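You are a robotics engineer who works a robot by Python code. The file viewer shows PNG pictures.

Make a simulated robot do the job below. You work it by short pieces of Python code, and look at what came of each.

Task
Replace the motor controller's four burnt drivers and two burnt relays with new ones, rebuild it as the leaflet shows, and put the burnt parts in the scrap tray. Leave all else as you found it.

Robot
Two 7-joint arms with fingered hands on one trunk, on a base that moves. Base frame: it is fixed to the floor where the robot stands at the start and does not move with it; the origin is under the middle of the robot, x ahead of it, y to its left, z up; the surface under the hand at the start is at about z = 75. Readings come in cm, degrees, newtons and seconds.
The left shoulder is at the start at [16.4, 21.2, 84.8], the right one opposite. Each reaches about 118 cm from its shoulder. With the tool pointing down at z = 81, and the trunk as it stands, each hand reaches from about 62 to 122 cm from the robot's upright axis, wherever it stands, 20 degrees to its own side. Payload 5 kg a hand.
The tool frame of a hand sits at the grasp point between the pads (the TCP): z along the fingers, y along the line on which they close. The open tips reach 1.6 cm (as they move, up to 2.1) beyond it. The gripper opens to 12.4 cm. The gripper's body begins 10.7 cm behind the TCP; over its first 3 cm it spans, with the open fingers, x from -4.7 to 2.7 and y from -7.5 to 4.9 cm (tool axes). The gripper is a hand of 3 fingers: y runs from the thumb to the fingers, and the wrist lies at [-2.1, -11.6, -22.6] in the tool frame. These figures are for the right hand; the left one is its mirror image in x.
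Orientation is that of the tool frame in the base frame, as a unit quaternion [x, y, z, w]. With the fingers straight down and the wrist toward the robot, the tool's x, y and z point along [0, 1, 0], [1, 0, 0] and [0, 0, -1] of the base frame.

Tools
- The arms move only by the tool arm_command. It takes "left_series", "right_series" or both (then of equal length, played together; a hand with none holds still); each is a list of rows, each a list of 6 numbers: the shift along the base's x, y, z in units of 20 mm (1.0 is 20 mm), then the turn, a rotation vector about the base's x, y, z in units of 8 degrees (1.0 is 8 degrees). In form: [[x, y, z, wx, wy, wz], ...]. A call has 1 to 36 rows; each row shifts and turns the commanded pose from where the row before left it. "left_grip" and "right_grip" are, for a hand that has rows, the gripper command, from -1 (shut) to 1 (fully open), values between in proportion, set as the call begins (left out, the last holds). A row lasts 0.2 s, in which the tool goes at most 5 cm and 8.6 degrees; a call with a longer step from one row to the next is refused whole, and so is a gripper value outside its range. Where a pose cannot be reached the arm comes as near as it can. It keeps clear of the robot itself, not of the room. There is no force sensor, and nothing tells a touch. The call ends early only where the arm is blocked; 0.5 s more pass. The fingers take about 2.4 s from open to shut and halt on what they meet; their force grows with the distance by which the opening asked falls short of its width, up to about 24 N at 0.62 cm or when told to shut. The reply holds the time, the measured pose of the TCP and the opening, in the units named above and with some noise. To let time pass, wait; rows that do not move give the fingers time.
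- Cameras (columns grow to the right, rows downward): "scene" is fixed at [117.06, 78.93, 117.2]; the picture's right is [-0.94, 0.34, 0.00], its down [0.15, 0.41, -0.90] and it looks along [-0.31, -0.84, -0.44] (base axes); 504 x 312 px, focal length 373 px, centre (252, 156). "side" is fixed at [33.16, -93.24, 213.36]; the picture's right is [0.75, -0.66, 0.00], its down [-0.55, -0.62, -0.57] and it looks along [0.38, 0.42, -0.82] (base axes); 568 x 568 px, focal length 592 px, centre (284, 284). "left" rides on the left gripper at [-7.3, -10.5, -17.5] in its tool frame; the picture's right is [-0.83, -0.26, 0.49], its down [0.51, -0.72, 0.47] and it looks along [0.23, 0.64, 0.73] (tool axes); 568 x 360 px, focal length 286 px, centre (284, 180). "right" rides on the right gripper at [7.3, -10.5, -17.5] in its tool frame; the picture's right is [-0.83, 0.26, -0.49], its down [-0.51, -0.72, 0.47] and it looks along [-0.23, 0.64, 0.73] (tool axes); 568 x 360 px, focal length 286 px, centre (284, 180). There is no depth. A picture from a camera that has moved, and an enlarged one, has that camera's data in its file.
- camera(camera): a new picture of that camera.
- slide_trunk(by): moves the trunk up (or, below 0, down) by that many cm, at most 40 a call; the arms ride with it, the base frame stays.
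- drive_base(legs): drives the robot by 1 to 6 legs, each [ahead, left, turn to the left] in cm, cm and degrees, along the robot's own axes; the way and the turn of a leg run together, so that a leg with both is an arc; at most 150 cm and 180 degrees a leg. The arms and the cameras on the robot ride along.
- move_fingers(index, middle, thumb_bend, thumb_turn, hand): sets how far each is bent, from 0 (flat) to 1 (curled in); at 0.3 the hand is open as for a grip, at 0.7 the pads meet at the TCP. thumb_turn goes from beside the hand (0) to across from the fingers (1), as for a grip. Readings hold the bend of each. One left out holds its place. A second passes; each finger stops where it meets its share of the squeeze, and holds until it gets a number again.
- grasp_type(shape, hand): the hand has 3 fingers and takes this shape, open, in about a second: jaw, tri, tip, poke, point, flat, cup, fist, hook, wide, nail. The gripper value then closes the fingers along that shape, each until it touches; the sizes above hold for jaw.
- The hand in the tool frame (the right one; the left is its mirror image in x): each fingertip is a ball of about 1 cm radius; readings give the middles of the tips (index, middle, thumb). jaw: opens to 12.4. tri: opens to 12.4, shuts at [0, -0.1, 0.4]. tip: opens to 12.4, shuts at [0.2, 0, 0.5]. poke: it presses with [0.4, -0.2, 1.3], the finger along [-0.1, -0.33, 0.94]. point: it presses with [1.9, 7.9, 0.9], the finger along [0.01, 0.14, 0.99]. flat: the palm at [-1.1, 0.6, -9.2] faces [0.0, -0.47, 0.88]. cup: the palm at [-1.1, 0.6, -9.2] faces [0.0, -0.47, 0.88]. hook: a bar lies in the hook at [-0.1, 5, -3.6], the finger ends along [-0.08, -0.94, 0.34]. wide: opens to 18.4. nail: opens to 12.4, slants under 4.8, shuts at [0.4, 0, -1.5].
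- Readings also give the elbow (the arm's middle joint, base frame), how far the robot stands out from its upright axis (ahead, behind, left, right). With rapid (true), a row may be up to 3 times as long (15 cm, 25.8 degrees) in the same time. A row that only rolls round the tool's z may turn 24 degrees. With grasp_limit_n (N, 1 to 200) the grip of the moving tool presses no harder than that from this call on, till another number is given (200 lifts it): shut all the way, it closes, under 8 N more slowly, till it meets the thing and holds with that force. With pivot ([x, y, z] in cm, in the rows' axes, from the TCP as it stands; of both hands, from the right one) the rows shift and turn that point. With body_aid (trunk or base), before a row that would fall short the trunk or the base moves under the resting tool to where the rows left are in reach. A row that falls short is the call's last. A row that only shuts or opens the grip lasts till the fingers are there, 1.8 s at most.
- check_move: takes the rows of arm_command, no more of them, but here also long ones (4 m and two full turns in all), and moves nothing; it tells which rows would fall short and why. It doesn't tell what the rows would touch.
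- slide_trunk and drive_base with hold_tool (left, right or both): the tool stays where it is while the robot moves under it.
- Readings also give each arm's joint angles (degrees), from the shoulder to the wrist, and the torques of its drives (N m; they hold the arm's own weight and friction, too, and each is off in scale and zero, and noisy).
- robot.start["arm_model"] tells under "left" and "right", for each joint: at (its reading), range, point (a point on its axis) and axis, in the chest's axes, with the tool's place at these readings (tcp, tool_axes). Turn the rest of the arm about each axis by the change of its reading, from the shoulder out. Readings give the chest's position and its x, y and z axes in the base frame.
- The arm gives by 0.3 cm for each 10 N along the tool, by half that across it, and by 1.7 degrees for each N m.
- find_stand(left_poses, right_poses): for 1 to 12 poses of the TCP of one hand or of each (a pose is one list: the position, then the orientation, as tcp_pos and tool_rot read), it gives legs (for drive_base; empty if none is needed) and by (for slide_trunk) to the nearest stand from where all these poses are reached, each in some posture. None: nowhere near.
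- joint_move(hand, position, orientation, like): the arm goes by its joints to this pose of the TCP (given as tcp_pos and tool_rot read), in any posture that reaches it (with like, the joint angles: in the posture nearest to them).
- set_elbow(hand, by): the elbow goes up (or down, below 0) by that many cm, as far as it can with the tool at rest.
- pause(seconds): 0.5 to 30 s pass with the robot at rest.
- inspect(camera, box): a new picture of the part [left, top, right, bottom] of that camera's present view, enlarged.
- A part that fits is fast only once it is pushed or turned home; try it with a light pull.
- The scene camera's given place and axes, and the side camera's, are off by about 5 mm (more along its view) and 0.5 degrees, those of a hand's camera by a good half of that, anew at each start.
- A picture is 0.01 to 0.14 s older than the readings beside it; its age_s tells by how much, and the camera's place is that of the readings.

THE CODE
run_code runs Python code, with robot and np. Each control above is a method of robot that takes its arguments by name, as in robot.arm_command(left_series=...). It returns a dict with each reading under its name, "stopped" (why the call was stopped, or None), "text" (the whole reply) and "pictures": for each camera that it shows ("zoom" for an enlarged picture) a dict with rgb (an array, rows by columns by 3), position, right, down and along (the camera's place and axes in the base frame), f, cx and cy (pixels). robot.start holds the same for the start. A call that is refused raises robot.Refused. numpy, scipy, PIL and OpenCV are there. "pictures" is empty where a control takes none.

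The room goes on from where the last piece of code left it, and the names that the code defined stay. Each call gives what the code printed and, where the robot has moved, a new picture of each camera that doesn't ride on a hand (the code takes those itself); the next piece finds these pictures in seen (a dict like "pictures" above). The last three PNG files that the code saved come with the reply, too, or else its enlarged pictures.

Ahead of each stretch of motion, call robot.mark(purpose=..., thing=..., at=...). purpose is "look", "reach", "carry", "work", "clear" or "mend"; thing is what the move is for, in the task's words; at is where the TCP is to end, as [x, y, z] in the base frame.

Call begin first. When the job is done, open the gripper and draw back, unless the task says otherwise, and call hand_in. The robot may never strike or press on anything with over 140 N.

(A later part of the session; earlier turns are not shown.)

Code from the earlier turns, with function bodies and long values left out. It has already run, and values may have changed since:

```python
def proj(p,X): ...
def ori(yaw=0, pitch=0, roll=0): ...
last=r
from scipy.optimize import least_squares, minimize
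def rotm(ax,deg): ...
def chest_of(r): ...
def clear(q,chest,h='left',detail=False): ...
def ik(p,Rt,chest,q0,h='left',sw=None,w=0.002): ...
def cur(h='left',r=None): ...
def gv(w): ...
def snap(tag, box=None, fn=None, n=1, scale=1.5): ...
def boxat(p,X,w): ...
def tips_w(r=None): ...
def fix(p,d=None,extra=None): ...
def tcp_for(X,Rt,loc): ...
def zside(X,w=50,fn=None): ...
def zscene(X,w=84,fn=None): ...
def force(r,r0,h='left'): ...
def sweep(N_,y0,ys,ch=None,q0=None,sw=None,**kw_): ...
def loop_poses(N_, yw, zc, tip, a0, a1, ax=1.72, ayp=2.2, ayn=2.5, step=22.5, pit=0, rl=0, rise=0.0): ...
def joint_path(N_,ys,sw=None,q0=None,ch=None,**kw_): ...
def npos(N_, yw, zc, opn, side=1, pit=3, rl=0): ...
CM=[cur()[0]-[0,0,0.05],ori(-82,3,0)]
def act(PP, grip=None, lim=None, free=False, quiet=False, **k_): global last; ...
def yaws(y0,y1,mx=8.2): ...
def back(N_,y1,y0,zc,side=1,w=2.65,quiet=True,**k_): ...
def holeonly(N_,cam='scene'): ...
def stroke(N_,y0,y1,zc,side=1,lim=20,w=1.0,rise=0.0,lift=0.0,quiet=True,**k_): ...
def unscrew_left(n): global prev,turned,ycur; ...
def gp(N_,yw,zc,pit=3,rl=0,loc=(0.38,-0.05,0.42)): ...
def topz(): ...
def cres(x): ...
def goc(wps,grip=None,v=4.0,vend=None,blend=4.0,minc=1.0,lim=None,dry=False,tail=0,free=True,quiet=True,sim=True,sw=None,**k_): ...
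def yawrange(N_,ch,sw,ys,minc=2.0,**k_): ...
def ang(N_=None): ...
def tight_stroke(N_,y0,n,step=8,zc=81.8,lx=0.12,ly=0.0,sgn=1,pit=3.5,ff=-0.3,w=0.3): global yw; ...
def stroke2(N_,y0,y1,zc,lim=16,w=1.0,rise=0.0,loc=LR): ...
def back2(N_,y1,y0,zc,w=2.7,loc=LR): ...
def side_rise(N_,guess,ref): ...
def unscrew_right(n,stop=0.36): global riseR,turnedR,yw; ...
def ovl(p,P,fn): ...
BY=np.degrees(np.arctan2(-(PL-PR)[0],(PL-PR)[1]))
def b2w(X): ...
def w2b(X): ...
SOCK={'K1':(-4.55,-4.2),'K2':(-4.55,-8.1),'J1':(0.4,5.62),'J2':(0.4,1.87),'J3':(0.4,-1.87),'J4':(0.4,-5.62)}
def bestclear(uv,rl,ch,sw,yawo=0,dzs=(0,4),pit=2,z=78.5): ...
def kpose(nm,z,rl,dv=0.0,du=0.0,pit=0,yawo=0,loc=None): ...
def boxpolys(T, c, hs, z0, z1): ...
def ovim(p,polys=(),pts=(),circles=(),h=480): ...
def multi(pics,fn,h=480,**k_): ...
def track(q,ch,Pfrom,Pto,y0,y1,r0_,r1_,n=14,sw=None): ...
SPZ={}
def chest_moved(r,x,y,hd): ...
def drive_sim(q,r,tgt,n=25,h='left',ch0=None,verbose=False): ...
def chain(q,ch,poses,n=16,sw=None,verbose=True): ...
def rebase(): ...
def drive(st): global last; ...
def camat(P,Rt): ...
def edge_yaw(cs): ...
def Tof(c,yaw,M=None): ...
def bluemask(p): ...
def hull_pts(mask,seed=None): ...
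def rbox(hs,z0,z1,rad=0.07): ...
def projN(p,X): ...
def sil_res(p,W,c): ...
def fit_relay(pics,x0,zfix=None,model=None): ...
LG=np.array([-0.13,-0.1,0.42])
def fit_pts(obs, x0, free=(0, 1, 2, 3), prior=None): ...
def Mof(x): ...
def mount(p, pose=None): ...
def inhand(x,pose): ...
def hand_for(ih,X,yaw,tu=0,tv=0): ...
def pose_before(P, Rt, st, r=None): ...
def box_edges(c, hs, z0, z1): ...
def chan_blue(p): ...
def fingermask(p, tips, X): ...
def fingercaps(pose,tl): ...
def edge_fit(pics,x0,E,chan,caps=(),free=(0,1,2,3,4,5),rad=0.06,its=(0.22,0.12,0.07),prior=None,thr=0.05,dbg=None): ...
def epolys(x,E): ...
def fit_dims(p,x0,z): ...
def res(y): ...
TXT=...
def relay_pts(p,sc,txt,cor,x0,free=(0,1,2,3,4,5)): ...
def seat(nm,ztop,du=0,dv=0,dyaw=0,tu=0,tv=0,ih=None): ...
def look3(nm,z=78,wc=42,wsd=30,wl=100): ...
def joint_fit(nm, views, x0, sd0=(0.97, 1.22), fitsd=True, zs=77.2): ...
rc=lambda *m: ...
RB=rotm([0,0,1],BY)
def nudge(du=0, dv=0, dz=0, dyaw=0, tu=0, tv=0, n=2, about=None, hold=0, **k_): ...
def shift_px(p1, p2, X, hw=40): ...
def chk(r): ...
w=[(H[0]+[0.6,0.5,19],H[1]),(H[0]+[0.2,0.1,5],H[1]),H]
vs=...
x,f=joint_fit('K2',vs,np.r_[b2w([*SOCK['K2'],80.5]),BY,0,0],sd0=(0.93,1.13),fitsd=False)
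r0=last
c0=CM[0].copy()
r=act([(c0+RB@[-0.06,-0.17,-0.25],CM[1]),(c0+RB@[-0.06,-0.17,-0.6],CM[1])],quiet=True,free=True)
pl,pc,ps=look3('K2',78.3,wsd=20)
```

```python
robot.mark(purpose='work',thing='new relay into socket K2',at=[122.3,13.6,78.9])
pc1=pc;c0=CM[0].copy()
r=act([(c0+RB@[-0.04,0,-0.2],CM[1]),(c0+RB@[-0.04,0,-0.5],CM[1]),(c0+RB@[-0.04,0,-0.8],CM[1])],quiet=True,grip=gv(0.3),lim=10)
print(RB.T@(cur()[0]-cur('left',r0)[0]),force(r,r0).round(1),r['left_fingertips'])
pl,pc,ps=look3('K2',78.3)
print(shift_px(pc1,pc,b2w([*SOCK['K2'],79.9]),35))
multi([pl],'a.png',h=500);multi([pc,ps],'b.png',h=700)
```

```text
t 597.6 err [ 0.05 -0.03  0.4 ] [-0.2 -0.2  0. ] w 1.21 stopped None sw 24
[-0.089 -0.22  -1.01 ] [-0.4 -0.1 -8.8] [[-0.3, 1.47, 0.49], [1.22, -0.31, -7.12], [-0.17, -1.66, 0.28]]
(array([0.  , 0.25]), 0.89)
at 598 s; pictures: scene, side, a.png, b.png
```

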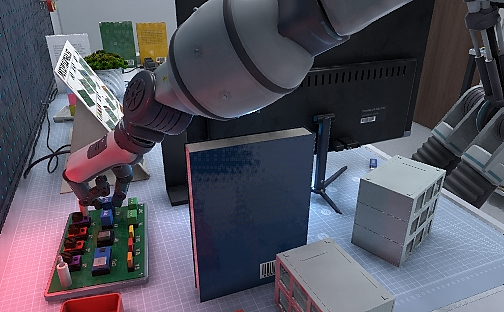

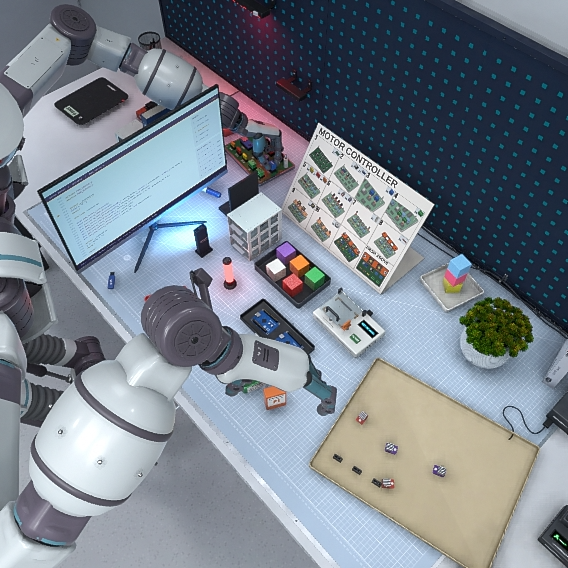

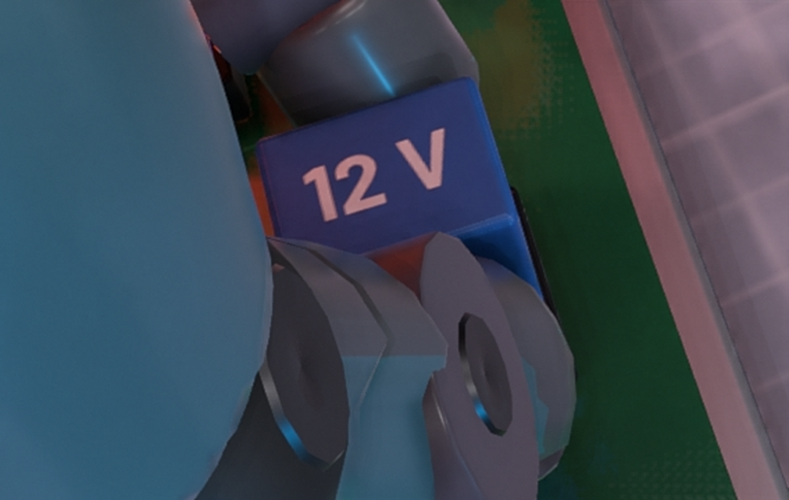

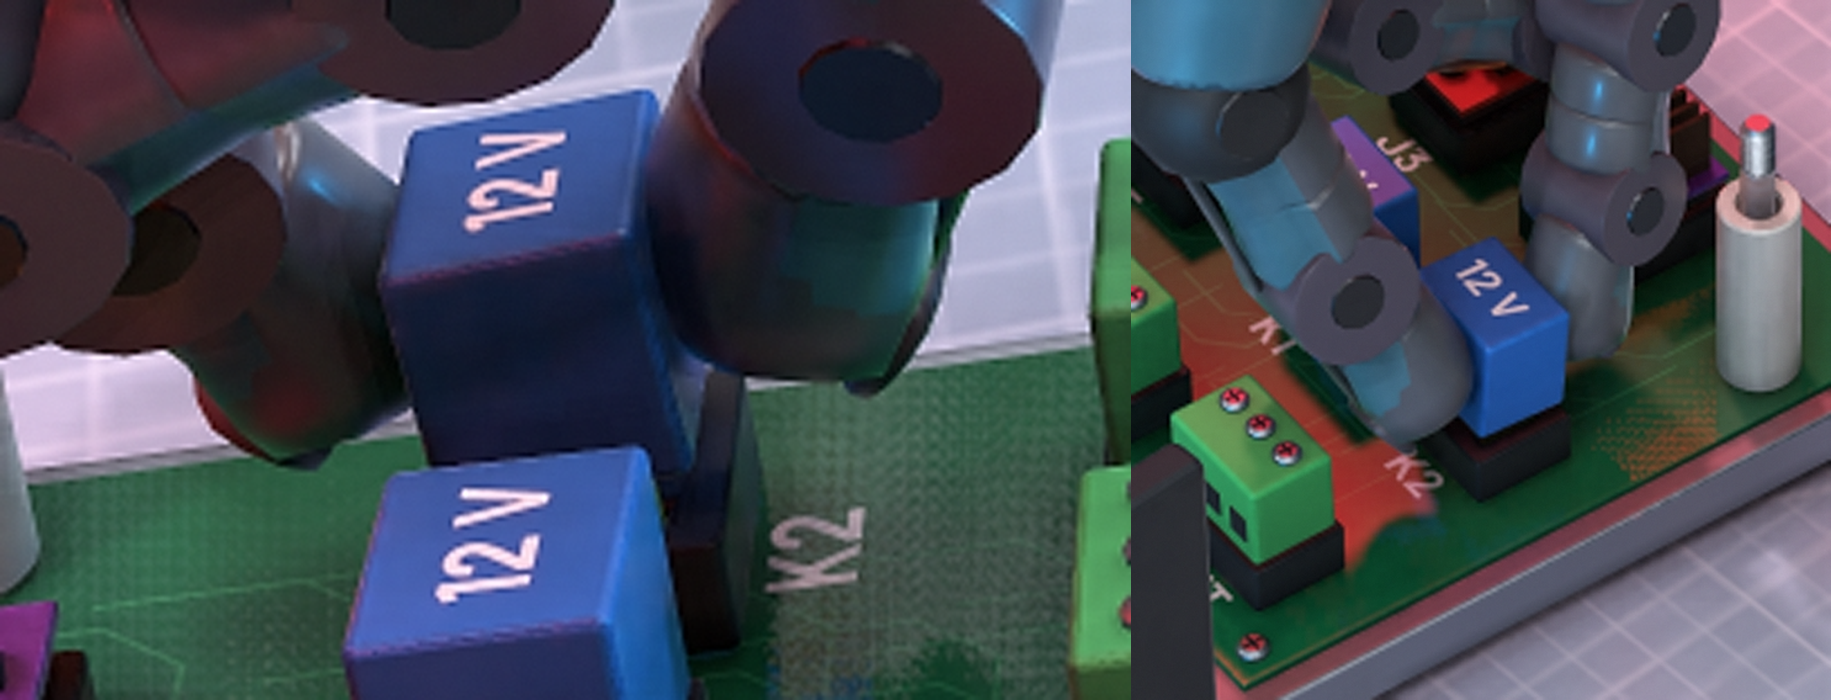

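```python
pc1=pc
r=nudge(-0.07,0.07,-1.15,n=4,quiet=True,grip=gv(0.3),lim=20)
print(RB.T@(cur()[0]-cur('left',r0)[0]),force(r,r0).round(1),r['left_fingertips'])
pl,pc,ps=look3('K2',78.3)
print(shift_px(pc1,pc,b2w([*SOCK['K2'],79.6]),35))
multi([pl],'a.png',h=500);multi([pc,ps],'b.png',h=700)
```

```text
t 598.8 err [ 0.17 -0.02  1.08] [-0.5 -0.5  0.3] w 1.3 stopped None sw 24
[-0.048 -0.125 -1.48 ] [ -1.6   0.5 -17.3] [[-0.32, 1.25, 0.46], [1.22, -0.31, -7.12], [-0.17, -1.66, 0.28]]
(array([0.2 , 0.39]), 0.81)
at 599 s; pictures: scene, side, a.png, b.png
```

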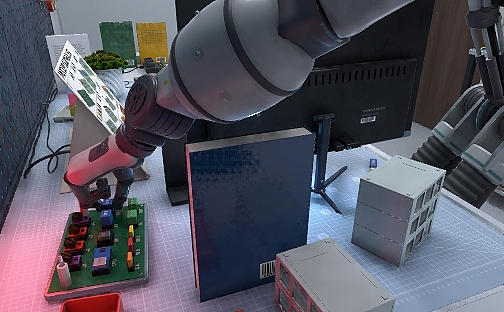

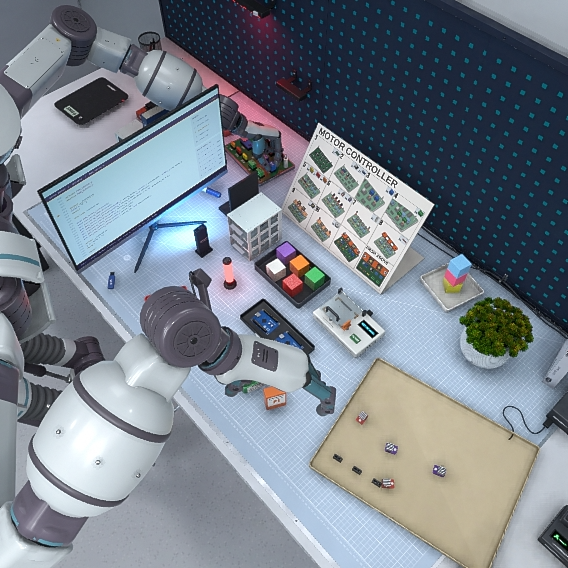

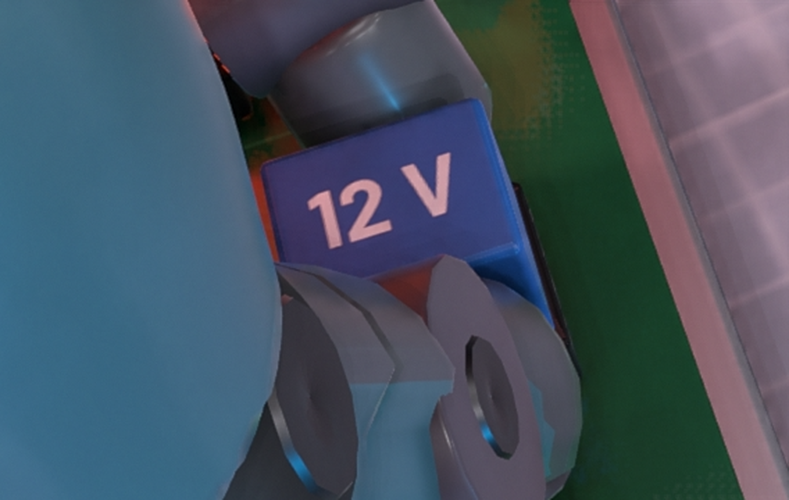

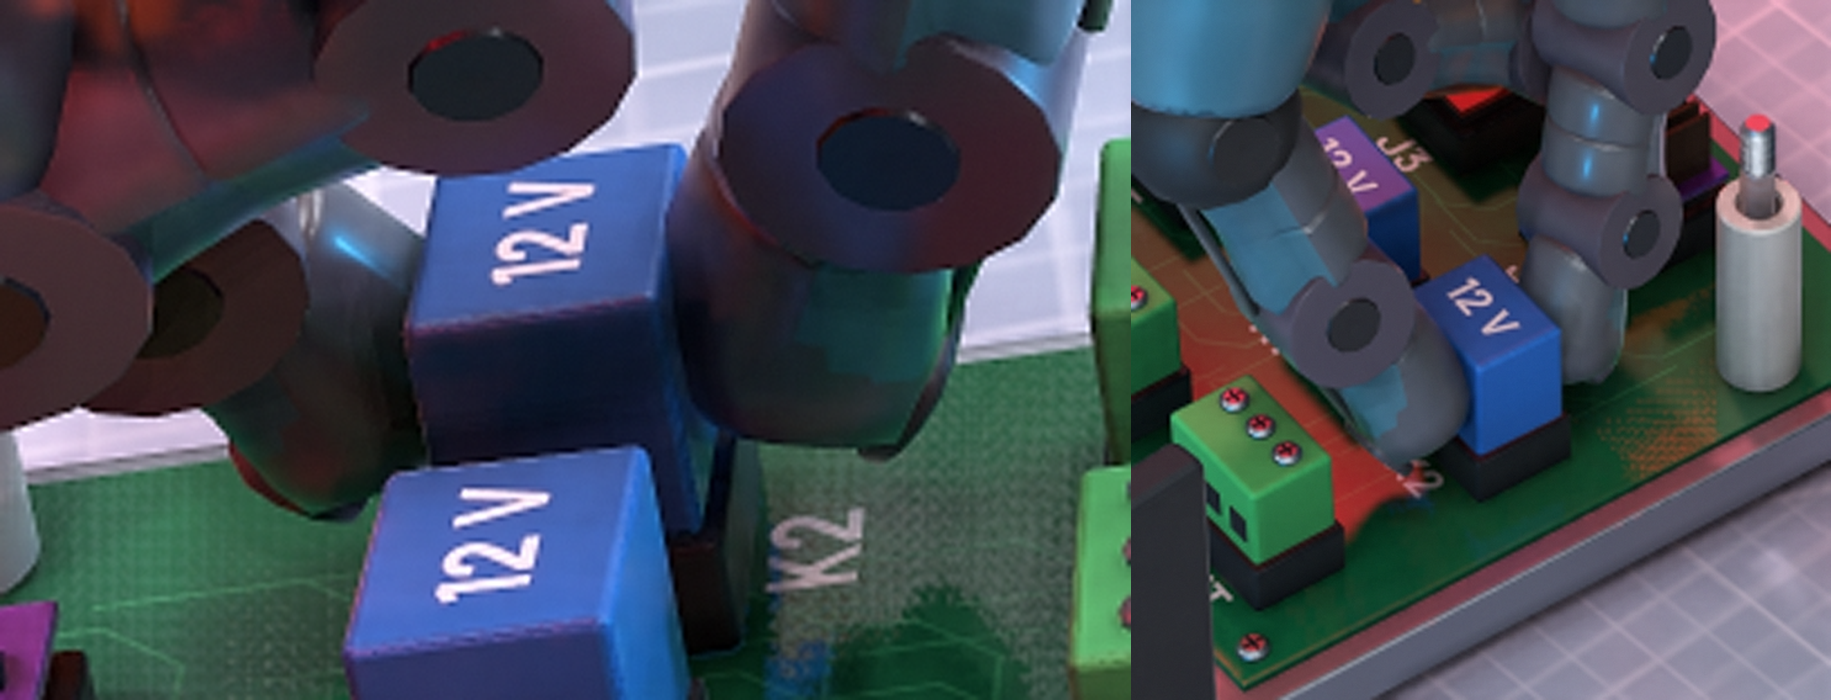

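```python
pc1=pc
r=nudge(0,0.08,-0.3,n=1,quiet=True);print(force(r,r0).round(1))
pl,pc,ps=look3('K2',78.3);print(shift_px(pc1,pc,b2w([*SOCK['K2'],79.25]),30));pc1=pc
r=nudge(0.03,0,1.75,n=3,quiet=True,grip=gv(0.3),lim=14);print(force(r,r0).round(1))
pl,pc,ps=look3('K2',78.3);print(shift_px(pc1,pc,b2w([*SOCK['K2'],79.25]),30))
multi([pc,ps],'b.png',h=700)
```

```text
t 599.5 err [ 0.18 -0.08  1.34] [-0.3 -0.4 -0. ] w 1.34 stopped None sw 24
[ -1.1   1.4 -22.7]
(array([0., 0.]), 0.98)
   t 600.4 err [ 0.16 -0.06 -0.25] [0.2 0.2 0. ] w 1.13 stopped None sw 24
[-2.6  3.7  2.8]
(array([0., 0.]), 0.97)
at 600 s; pictures: scene, side, b.png
```

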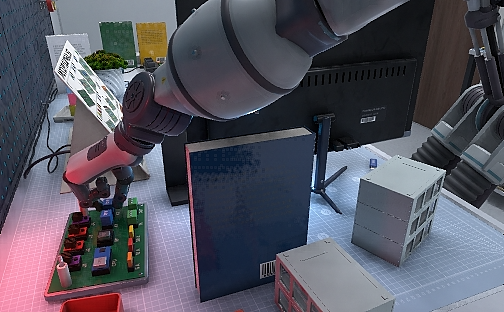

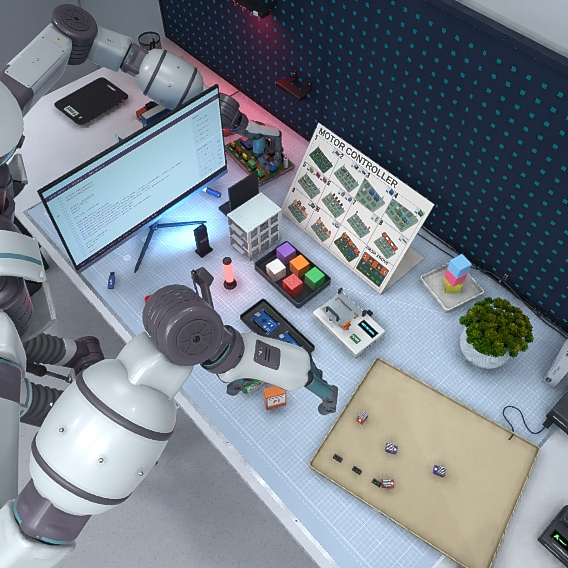

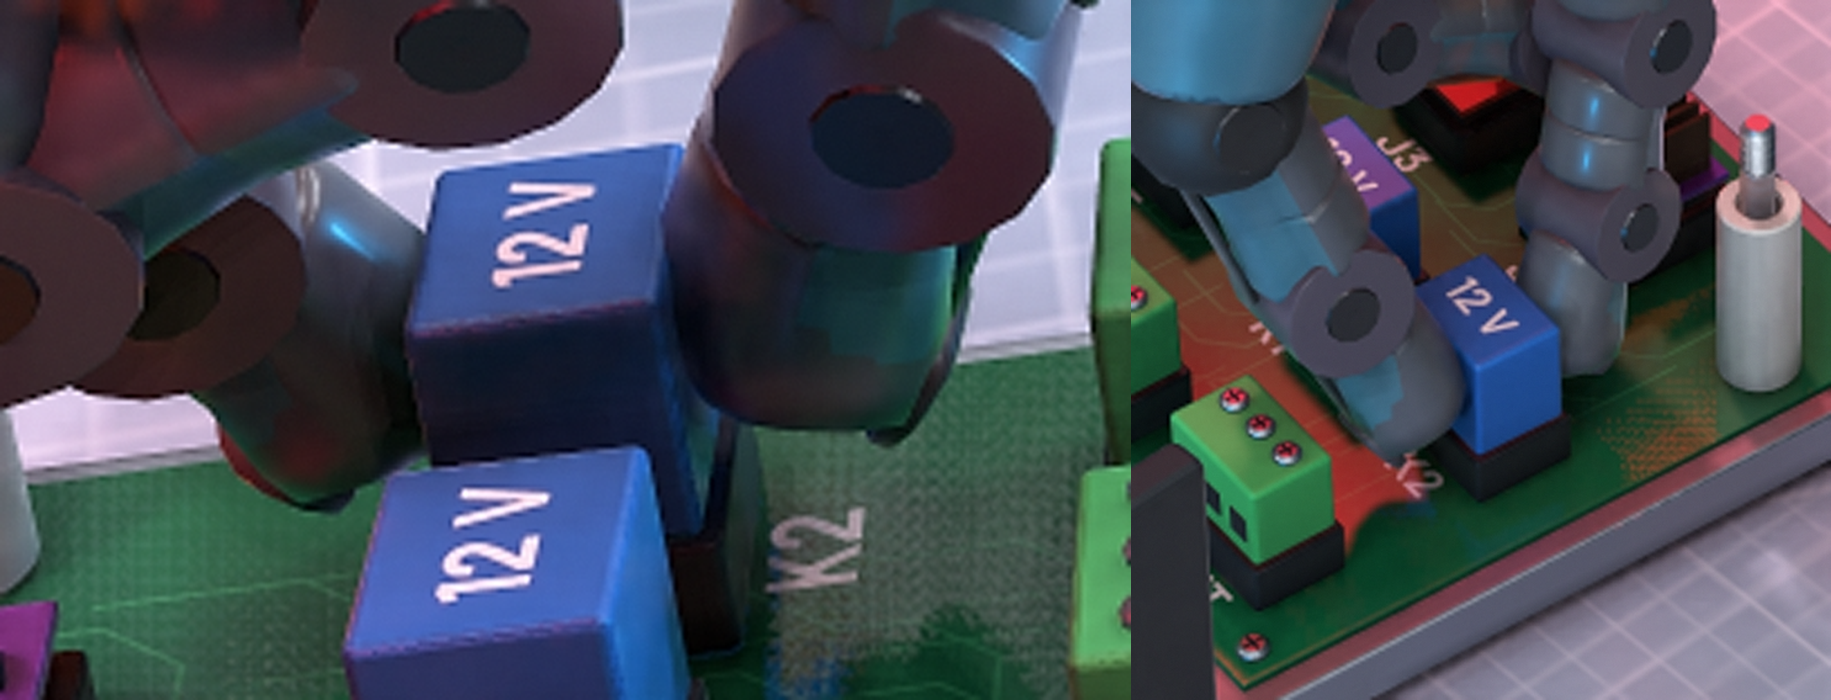

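```python
chS=chest_of(last);qK=np.array(last['left_joint angles'])
for nm in ('J4','J3','J2','J1'):
  for dy,rl in ((0,0),(6,0),(0,-5),(6,-5)):
    Rt=ori(BY+dy,0,rl);P=tcp_for(b2w([*SOCK[nm],78.85]),Rt,LG)
    q,e=ik(P,Rt,chS,qK,sw=22)
    print(nm,dy,rl,q.round(0),clear(q,chS,'left',True))
pj=zscene(b2w([0,5.62,78]),w=42);pj2=zside(b2w([0,5.62,78]),w=24)
def drv_polys(x):
    M=Mof(x);T=lambda X:x[:3]+M@np.array(X,float)
    P=boxpolys(T,(0,0),(1.35,1.025),-1.55,-1.4)[1:2]+boxpolys(T,(0.4,0),(0.725,0.725),-1.4,0)
    return P+[[T([-0.92+0.38*np.cos(a),0.38*np.sin(a),-1.0]) for a in np.linspace(0,2*np.pi,16)]]
multi([pj,pj2],'a.png',h=700,polys=drv_polys(np.r_[b2w([0,5.62,79.0]),BY,0,0]))
multi([pj,pj2],'b.png',h=700)
```

```text
J4 0 0 [ 113.   50. -116.   80.   54.  -40.   69.] [(3.0, 'monitor', 'fore5'), (4.7, 'lamp1', 'hand'), (5.7, 'bulge', 'fore9')]
J4 6 0 [ 113.   49. -117.   81.   52.  -44.   76.] [(2.2, 'monitor', 'fore5'), (4.8, 'lamp1', 'hand'), (5.0, 'bulge', 'fore9')]
J4 0 -5 [ 113.   51. -116.   80.   57.  -35.   68.] [(4.0, 'monitor', 'wrist'), (4.7, 'lamp1', 'hand'), (4.9, 'book', 'fore15')]
J4 6 -5 [ 113.   51. -116.   81.   53.  -39.   77.] [(3.2, 'monitor', 'wrist'), (4.8, 'lamp1', 'hand'), (5.4, 'book', 'fore19')]
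J3 0 0 [ 113.   53. -116.   80.   55.  -38.   65.] [(4.4, 'lamp1', 'hand'), (4.5, 'book', 'fore15'), (5.0, 'monitor', 'wrist')]
J3 6 0 [ 113.   52. -116.   80.   53.  -42.   73.] [(4.2, 'monitor', 'wrist'), (4.4, 'lamp1', 'hand'), (4.9, 'book', 'fore15')]
J3 0 -5 [ 112.   54. -116.   79.   59.  -33.   63.] [(3.7, 'book', 'fore15'), (4.3, 'lamp1', 'hand'), (6.2, 'monitor', 'wrist')]
J3 6 -5 [ 113.   54. -116.   80.   55.  -37.   73.] [(4.0, 'book', 'fore15'), (4.5, 'lamp1', 'hand'), (5.1, 'monitor', 'wrist')]
J2 0 0 [ 112.   55. -116.   79.   57.  -36.   61.] [(3.7, 'book', 'fore15'), (4.0, 'lamp1', 'hand'), (6.5, 'wall', 'hand')]
J2 6 0 [ 113.   55. -116.   79.   54.  -40.   69.] [(3.8, 'book', 'fore15'), (4.1, 'lamp1', 'hand'), (6.5, 'monitor', 'wrist')]
J2 0 -5 [ 112.   57. -115.   78.   62.  -32.   58.] [(3.0, 'book', 'fore9'), (4.0, 'lamp1', 'hand'), (6.4, 'wall', 'hand')]
J2 6 -5 [ 112.   56. -115.   79.   57.  -35.   68.] [(3.4, 'book', 'fore15'), (4.2, 'lamp1', 'hand'), (6.5, 'wall', 'hand')]
J1 0 0 [ 112.   58. -115.   77.   60.  -34.   56.] [(2.6, 'book', 'fore5'), (3.8, 'lamp1', 'hand'), (6.1, 'wall', 'hand')]
J1 6 0 [ 112.   57. -115.   78.   56.  -38.   65.] [(3.1, 'book', 'fore9'), (3.9, 'lamp1', 'hand'), (6.2, 'wall', 'hand')]
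J1 0 -5 [ 111.   59. -114.   76.   66.  -30.   52.] [(1.7, 'book', 'fore5'), (4.0, 'lamp1', 'hand'), (6.0, 'wall', 'hand')]
J1 6 -5 [ 112.   58. -115.   78.   60.  -33.   63.] [(1.9, 'book', 'fore5'), (4.1, 'lamp1', 'hand'), (6.2, 'wall', 'hand')]
at 600 s; pictures: a.png, b.png
```

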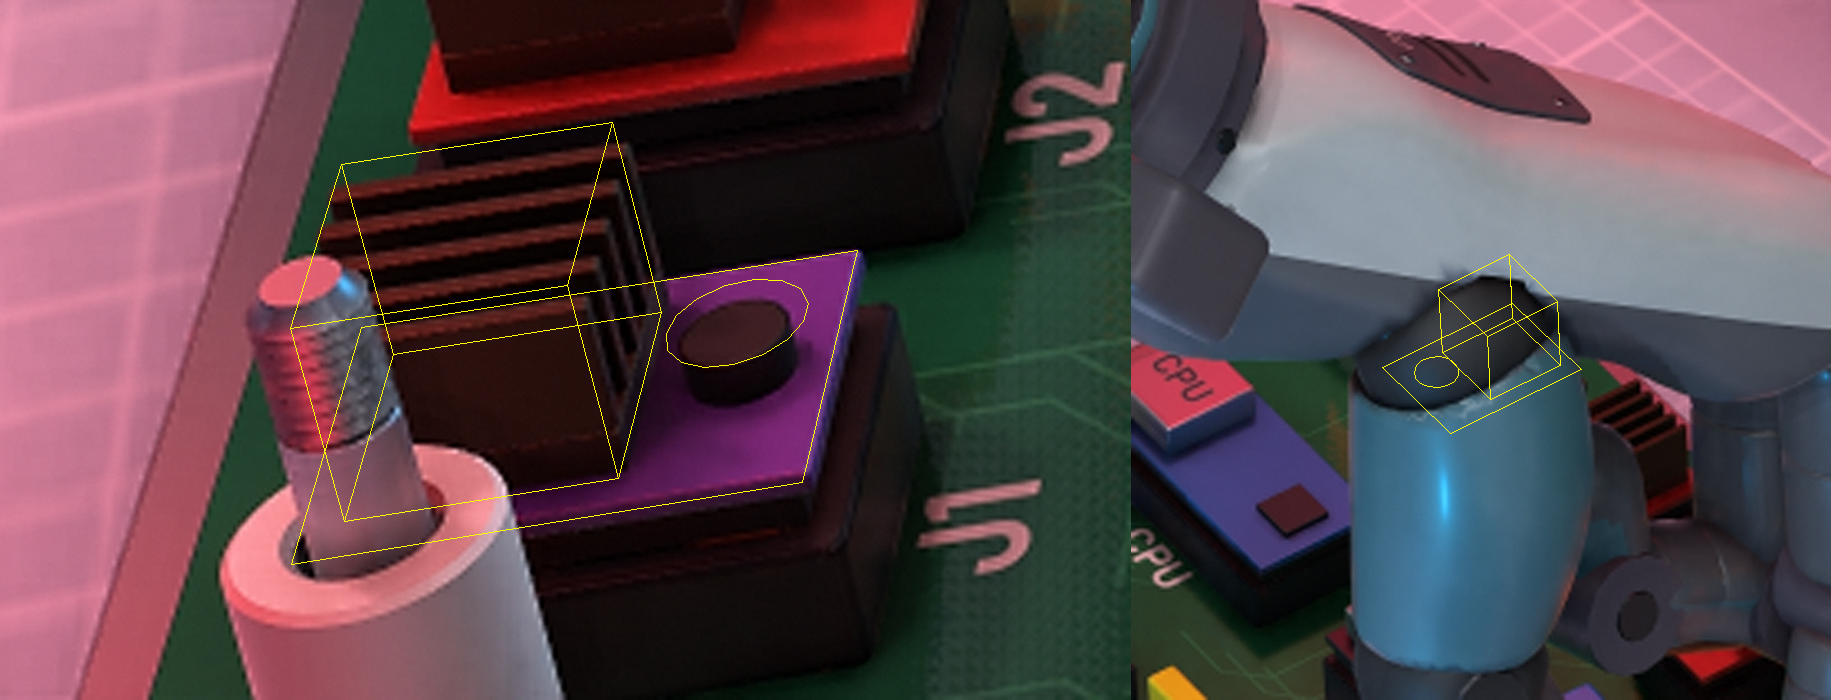

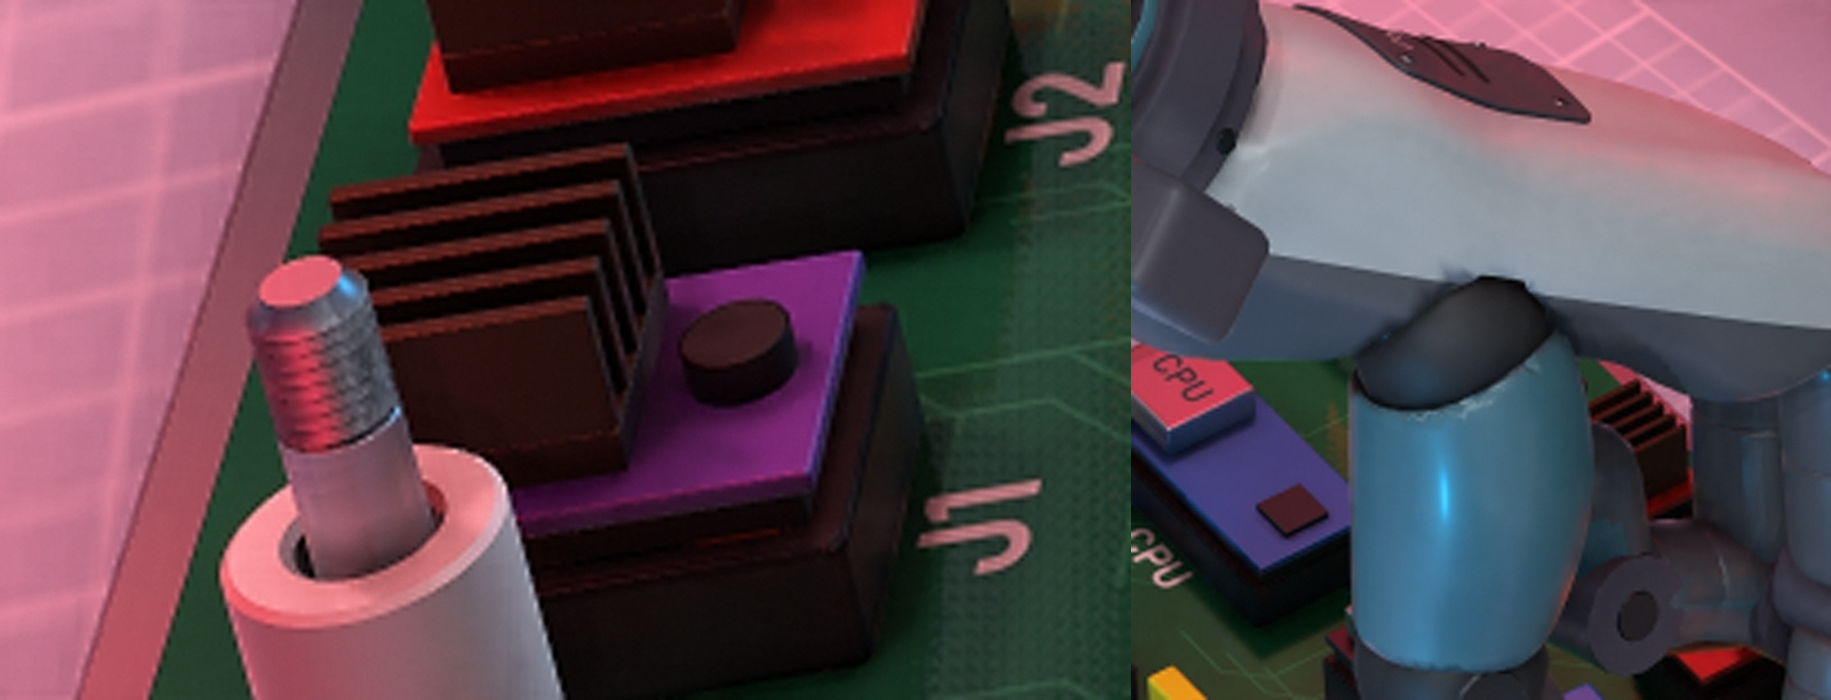

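```python
def dpt(m,D):
    # driver points; origin: PCB centre, top face. D: pcb half u, half v, sink u0, u1, half v, height, pot u, pot height
    k=m[0]
    if k=='p':return np.array([m[1]*D[0],m[2]*D[1],0])
    if k=='s':return np.array([D[3] if m[1]>0 else D[2],m[2]*D[4],D[5]*m[3]])
    if k=='t':return np.array([D[6],0,D[7]])
    return np.array(m,float)
views=[(pj,700/312,(0,0),[(('p',-1,-1),(863,251)),(('p',-1,1),(810,479)),(('s',-1,-1,1),(628,143)),(('s',1,-1,1),(331,187)),(('s',-1,1,1),(590,303)),(('s',-1,1,0),(630,465)),(('t',),(735,335))],np.r_[b2w([0,5.62,77.6]),BY]),
 (SPZ['red1'],1,(1136,0),[(('p',-1,1),(1287,388)),(('p',-1,-1),(1383,453)),(('p',1,-1),(1474,331)),(('s',1,1,1),(1391,255)),(('s',1,-1,1),(1463,303)),(('s',-1,-1,1),(1415,370)),(('s',-1,1,1),(1340,322)),(('s',-1,-1,0),(1406,395)),(('t',),(1353,390))],[83.6,-64.7,76.5,10]),
 (SPZ['pur1'],1,(0,568),[(('p',-1,-1),(377,879)),(('p',-1,1),(349,991)),(('p',1,1),(185,939)),(('p',1,-1),(213,828)),(('s',1,-1,1),(232,822)),(('s',-1,-1,1),(324,851)),(('s',-1,1,1),(304,932)),(('s',1,1,1),(211,903)),(('s',-1,1,0),(296,955)),(('t',),(337,920))],[82.6,-74.4,76.5,-243]),
 (SPZ['pur2'],1,(568,568),[(('p',-1,1),(730,810)),(('p',-1,-1),(695,921)),(('p',1,-1),(861,992)),(('s',-1,1,1),(801,829)),(('s',1,1,1),(893,868)),(('s',1,-1,1),(868,947)),(('s',-1,-1,1),(775,908)),(('s',-1,-1,0),(763,930)),(('t',),(744,872))],[87.5,-86,76.5,-66]),
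 (SPZ['red2'],1,(1136,568),[(('p',-1,-1),(1499,848)),(('p',-1,1),(1507,972)),(('p',1,1),(1333,967)),(('p',1,-1),(1326,842)),(('s',1,-1,1),(1350,836)),(('s',-1,-1,1),(1447,840)),(('s',-1,1,1),(1453,931)),(('s',1,1,1),(1355,928)),(('t',),(1474,904))],[76,-79.5,76.5,-223])]
def resD(y):
    D=y[:8];out=[]
    for i,(p,sc,o,L,x0) in enumerate(views):
        q=fix(p);x=y[8+3*i:11+3*i];c=np.array([x[0],x[1],x0[2]]);M=rotm([0,0,1],x[2]);k=np.linalg.norm(c-q['position'])/q['f']*100
        for m,uv in L:out+=list((proj(q,c+M@dpt(m,D))-(np.array(uv)-o)/sc)*k)
    return np.array(out)
s=least_squares(resD,np.r_[[1.35,1.025,-0.36,1.15,0.7,1.3,-0.9,0.3],np.concatenate([[v[4][0],v[4][1],v[4][3]] for v in views])],loss='soft_l1',f_scale=2)
DD=s.x[:8];print(DD.round(3),np.sqrt((s.fun**2).mean()).round(2));print(s.x[8:].reshape(-1,3).round(2),w2b([*s.x[8:10],77.6]))
SPARE={k:s.x[11+3*i:14+3*i].copy() for i,k in enumerate(['red1','pur1','pur2','red2'])}
```

```text
[ 1.388  0.992 -0.372  1.178  0.715  1.22  -0.896  0.287] 1.97
[[ 128.06   26.72   -5.57]
 [  83.16  -64.96   10.66]
 [  82.84  -74.88 -240.12]
 [  87.25  -85.84  -66.16]
 [  76.27  -79.94 -223.58]] [ 0.006  5.584 77.6  ]
at 600 s; pictures: none, as the robot has not moved
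```

```python
robot.mark(purpose='clear',thing='new relay in K2',at=list(map(float,CM[0].round(1))))
r=act([(CM[0]-[0,0,0.12],CM[1])],grip=gv(2.5),quiet=True)
J4P=kpose('J4',78.72,-4,loc=LG)
robot.mark(purpose='reach',thing='burnt driver J4',at=list(map(float,J4P[0].round(1))))
w=[(CM[0]+RB@[0,0.2,2.6],CM[1]),kpose('J4',82.0,-12,du=-3.0,dv=0,loc=LG),kpose('J4',81.3,-4,loc=LG),J4P]
r=chk(goc(w,v=2.2,vend=0.4,blend=1.6,quiet=False))
def lookJ(nm,z=78.3,wc=46,wsd=26,wl=110):
    X=b2w([0.1,SOCK[nm][1],z]);p=snap(nm+'_f');pl=snap(nm+'_z',boxat(fix(p),X,wl));return pl,zscene(X,w=wc),zside(X,w=wsd)
pl,pc,ps=lookJ('J4')
tc=[(t,0.9) for t in tips_w()[[0,2]]]
multi([mount(pl)],'a.png',h=600,circles=tc);multi([pc,ps],'b.png',h=700,circles=tc);print([w2b(t).round(2) for t in tips_w()])
```

```text
t 601.1 err [-0.07  0.09 -0.04] [0.2 0.2 0. ] w 1.32 stopped None sw 24
plan 7 rows; min clearance ((1.8, 'monitor', 'wrist'), 1, 0.0) ik err 0.0 q end [ 117.   49. -124.   79.   58.  -33.   71.]
t 603.2 stopped None | tcp [127.38  15.74  79.  ] yaw -5.8 z [-0.01  -0.066 -0.998] | w 2.87 q [117.4, 49.3, -124.1, 79.3, 58.3, -32.6, 70.6] sw 28 [(4.0, 'monitor', 'wrist'), (4.6, 'lamp1', 'hand')]
   tips [[-0.17, 2.24, 0.48], [1.28, -0.45, -5.71], [0.03, -2.36, 0.35]] tq [39.25, -1.3, 15.25, -2.37, -0.35, 0.58, 0.17] base [31.71, 4.83, -18.3] chest [36.6, 3.52, 126.37]
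   t 603.2 err [-0.07  0.06 -0.13] [ 0.2  0.2 -0.1] w 2.87 stopped None sw 28
[array([ 2.66, -5.61, 78.52]), array([-0.  , -3.75, 84.61]), array([-1.94, -5.39, 78.66])]
at 603 s; pictures: scene, side, a.png, b.png
```

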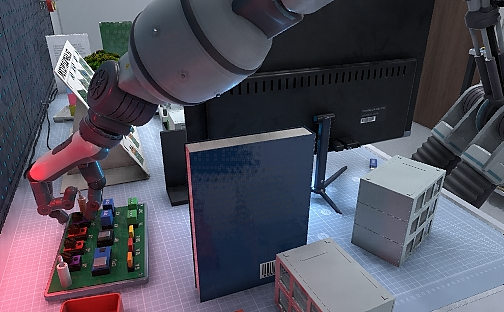

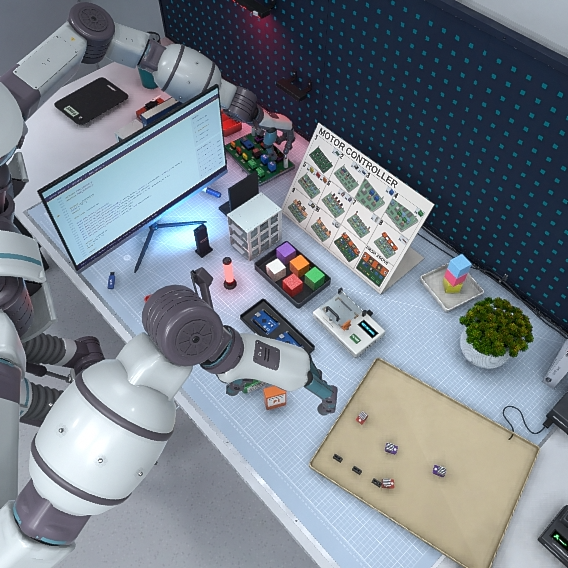

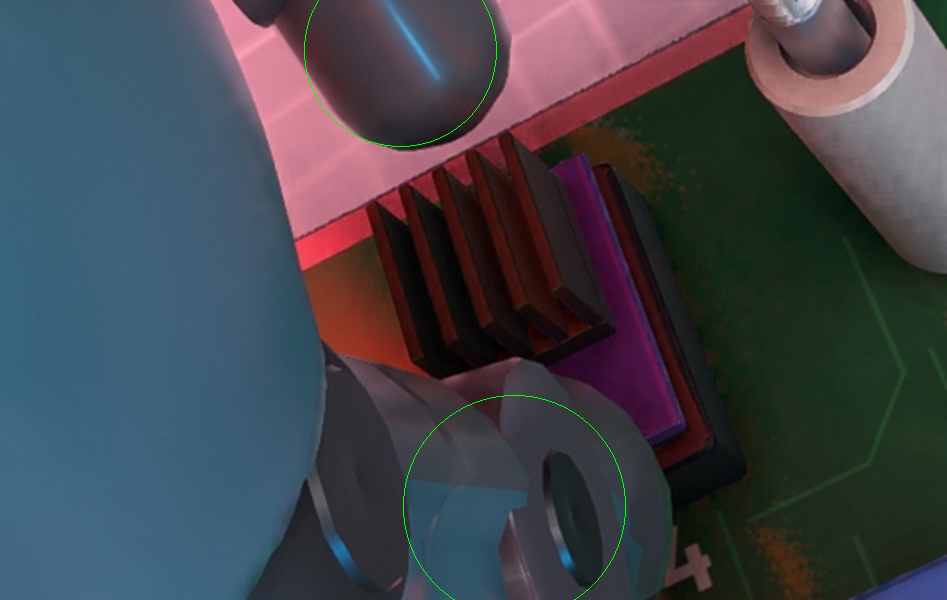

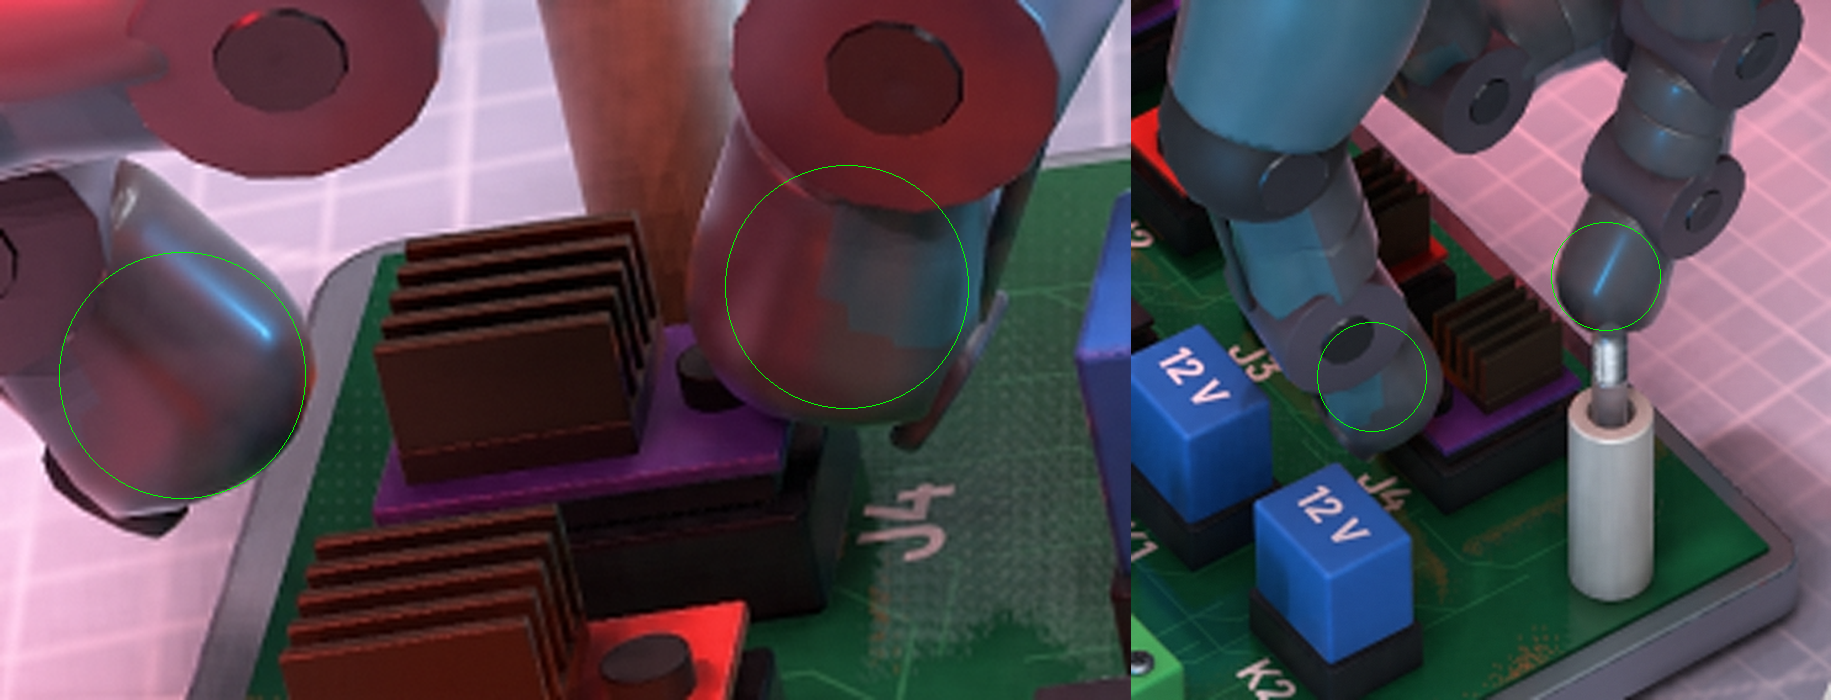

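```python
r1=last
r=nudge(0.03,-0.05,0.14,n=1,hold=5,grip=gv(0.3),lim=14,quiet=True);print(force(r,r1).round(1),r['left_fingertips'])
pl,pc,ps=lookJ('J4')
tc=[(t,0.9) for t in tips_w()[[0,2]]]
multi([mount(pl)],'a.png',h=600);multi([pc,ps],'b.png',h=700,circles=tc);print([w2b(t).round(2) for t in tips_w()])
```

```text
t 604.9 err [-0.13  0.06 -0.1 ] [0.2 0.1 0.1] w 1.58 stopped None sw 26
[-0.   0.3  0.4] [[-0.27, 1.51, 0.44], [1.2, -0.33, -6.39], [0.07, -1.59, 0.22]]
[array([ 1.88, -5.74, 78.69]), array([ 0.05, -3.83, 85.42]), array([-1.22, -5.39, 78.9 ])]
at 605 s; pictures: scene, side, a.png, b.png
```

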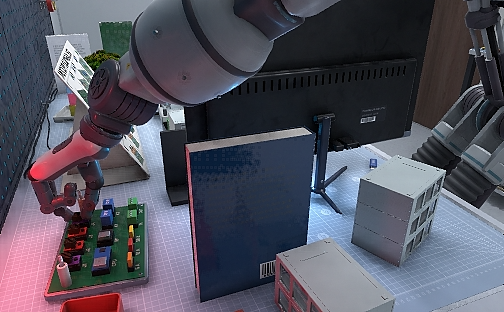

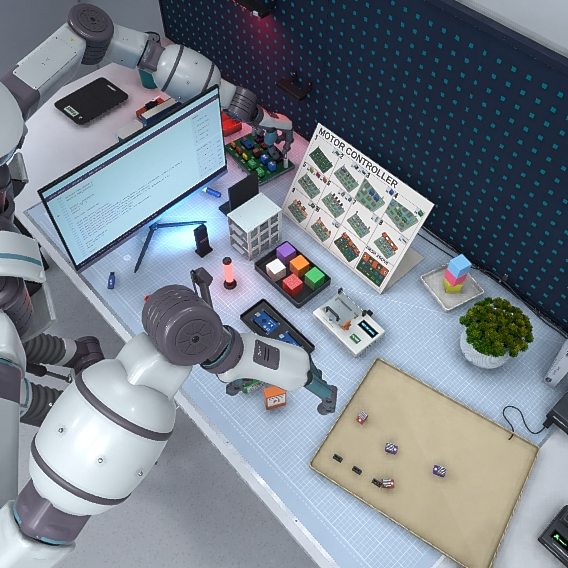

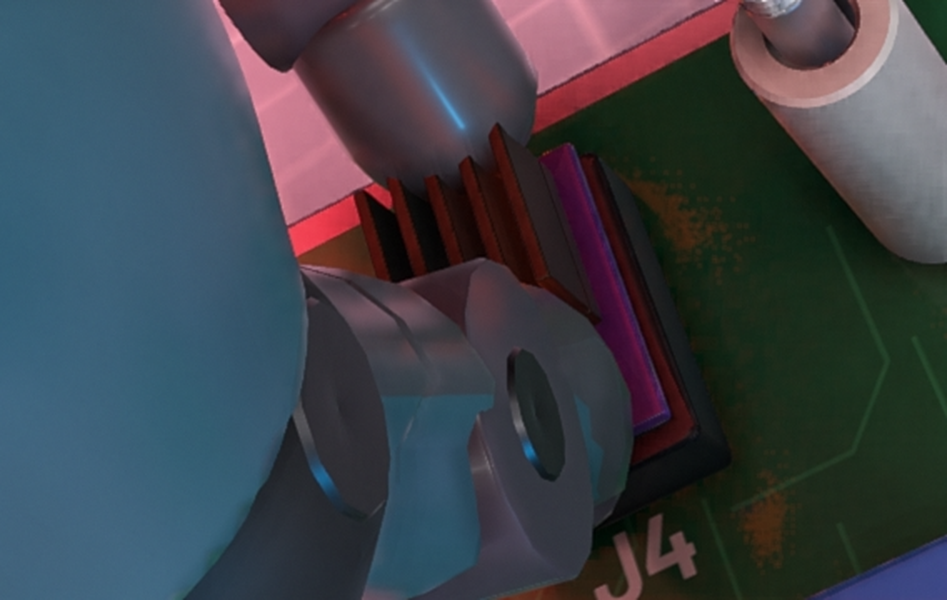

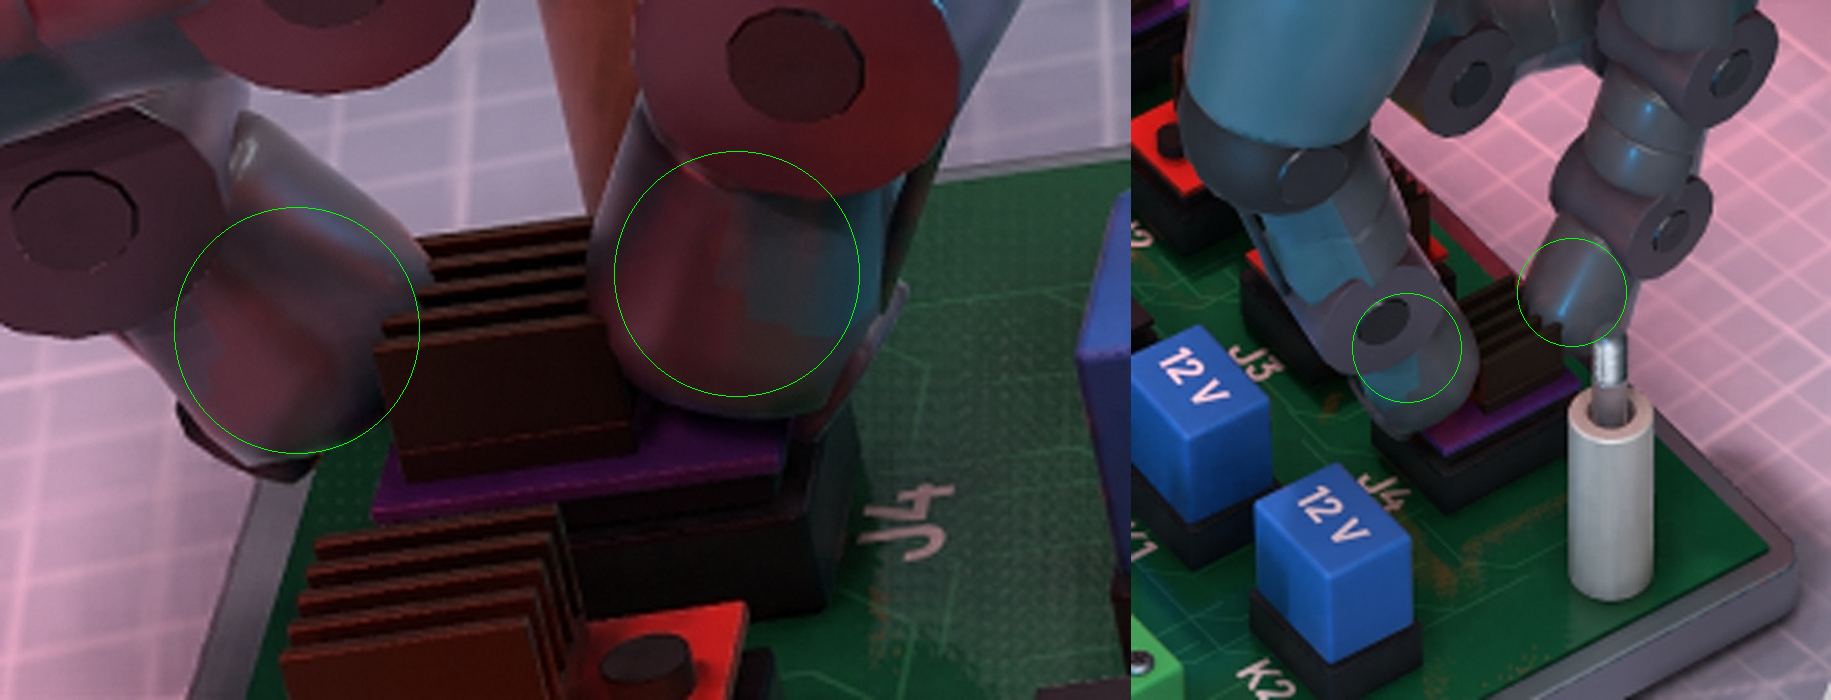

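```python
r0=last
pcb=zscene(b2w([-4,-3,77]),w=100)
robot.mark(purpose='work',thing='burnt driver J4 out of its socket',at=list(map(float,(CM[0]+[0,0,3]).round(1))))
r=nudge(0,0,1.1,n=4,quiet=True,grip=gv(0.3),lim=17)
print(cur()[0]-cur('left',r0)[0],force(r,r0).round(1),r['left_fingertips'])
pc2=zscene(b2w([-4,-3,77]),w=100)
print('board',shift_px(pcb,pc2,b2w([0.2,1.87,78.5]),18),shift_px(pcb,pc2,b2w([-9.5,-4.2,78.5]),18))
pl,pc,ps=lookJ('J4')
multi([mount(pl)],'a.png',h=600);multi([pc,ps],'b.png',h=700)
```

```text
t 606.3 err [ 0.09 -0.03 -0.19] [ 0.2  0.  -0.1] w 1.51 stopped None sw 26
[ 0.22 -0.09  1.01] [-1.5 -0.4 -0.7] [[-0.36, 1.42, 0.32], [1.17, -0.27, -7.11], [0.1, -1.62, 0.37]]
board (array([0., 0.]), 1.0) (array([0., 0.]), 1.0)
at 606 s; pictures: scene, side, a.png, b.png
```

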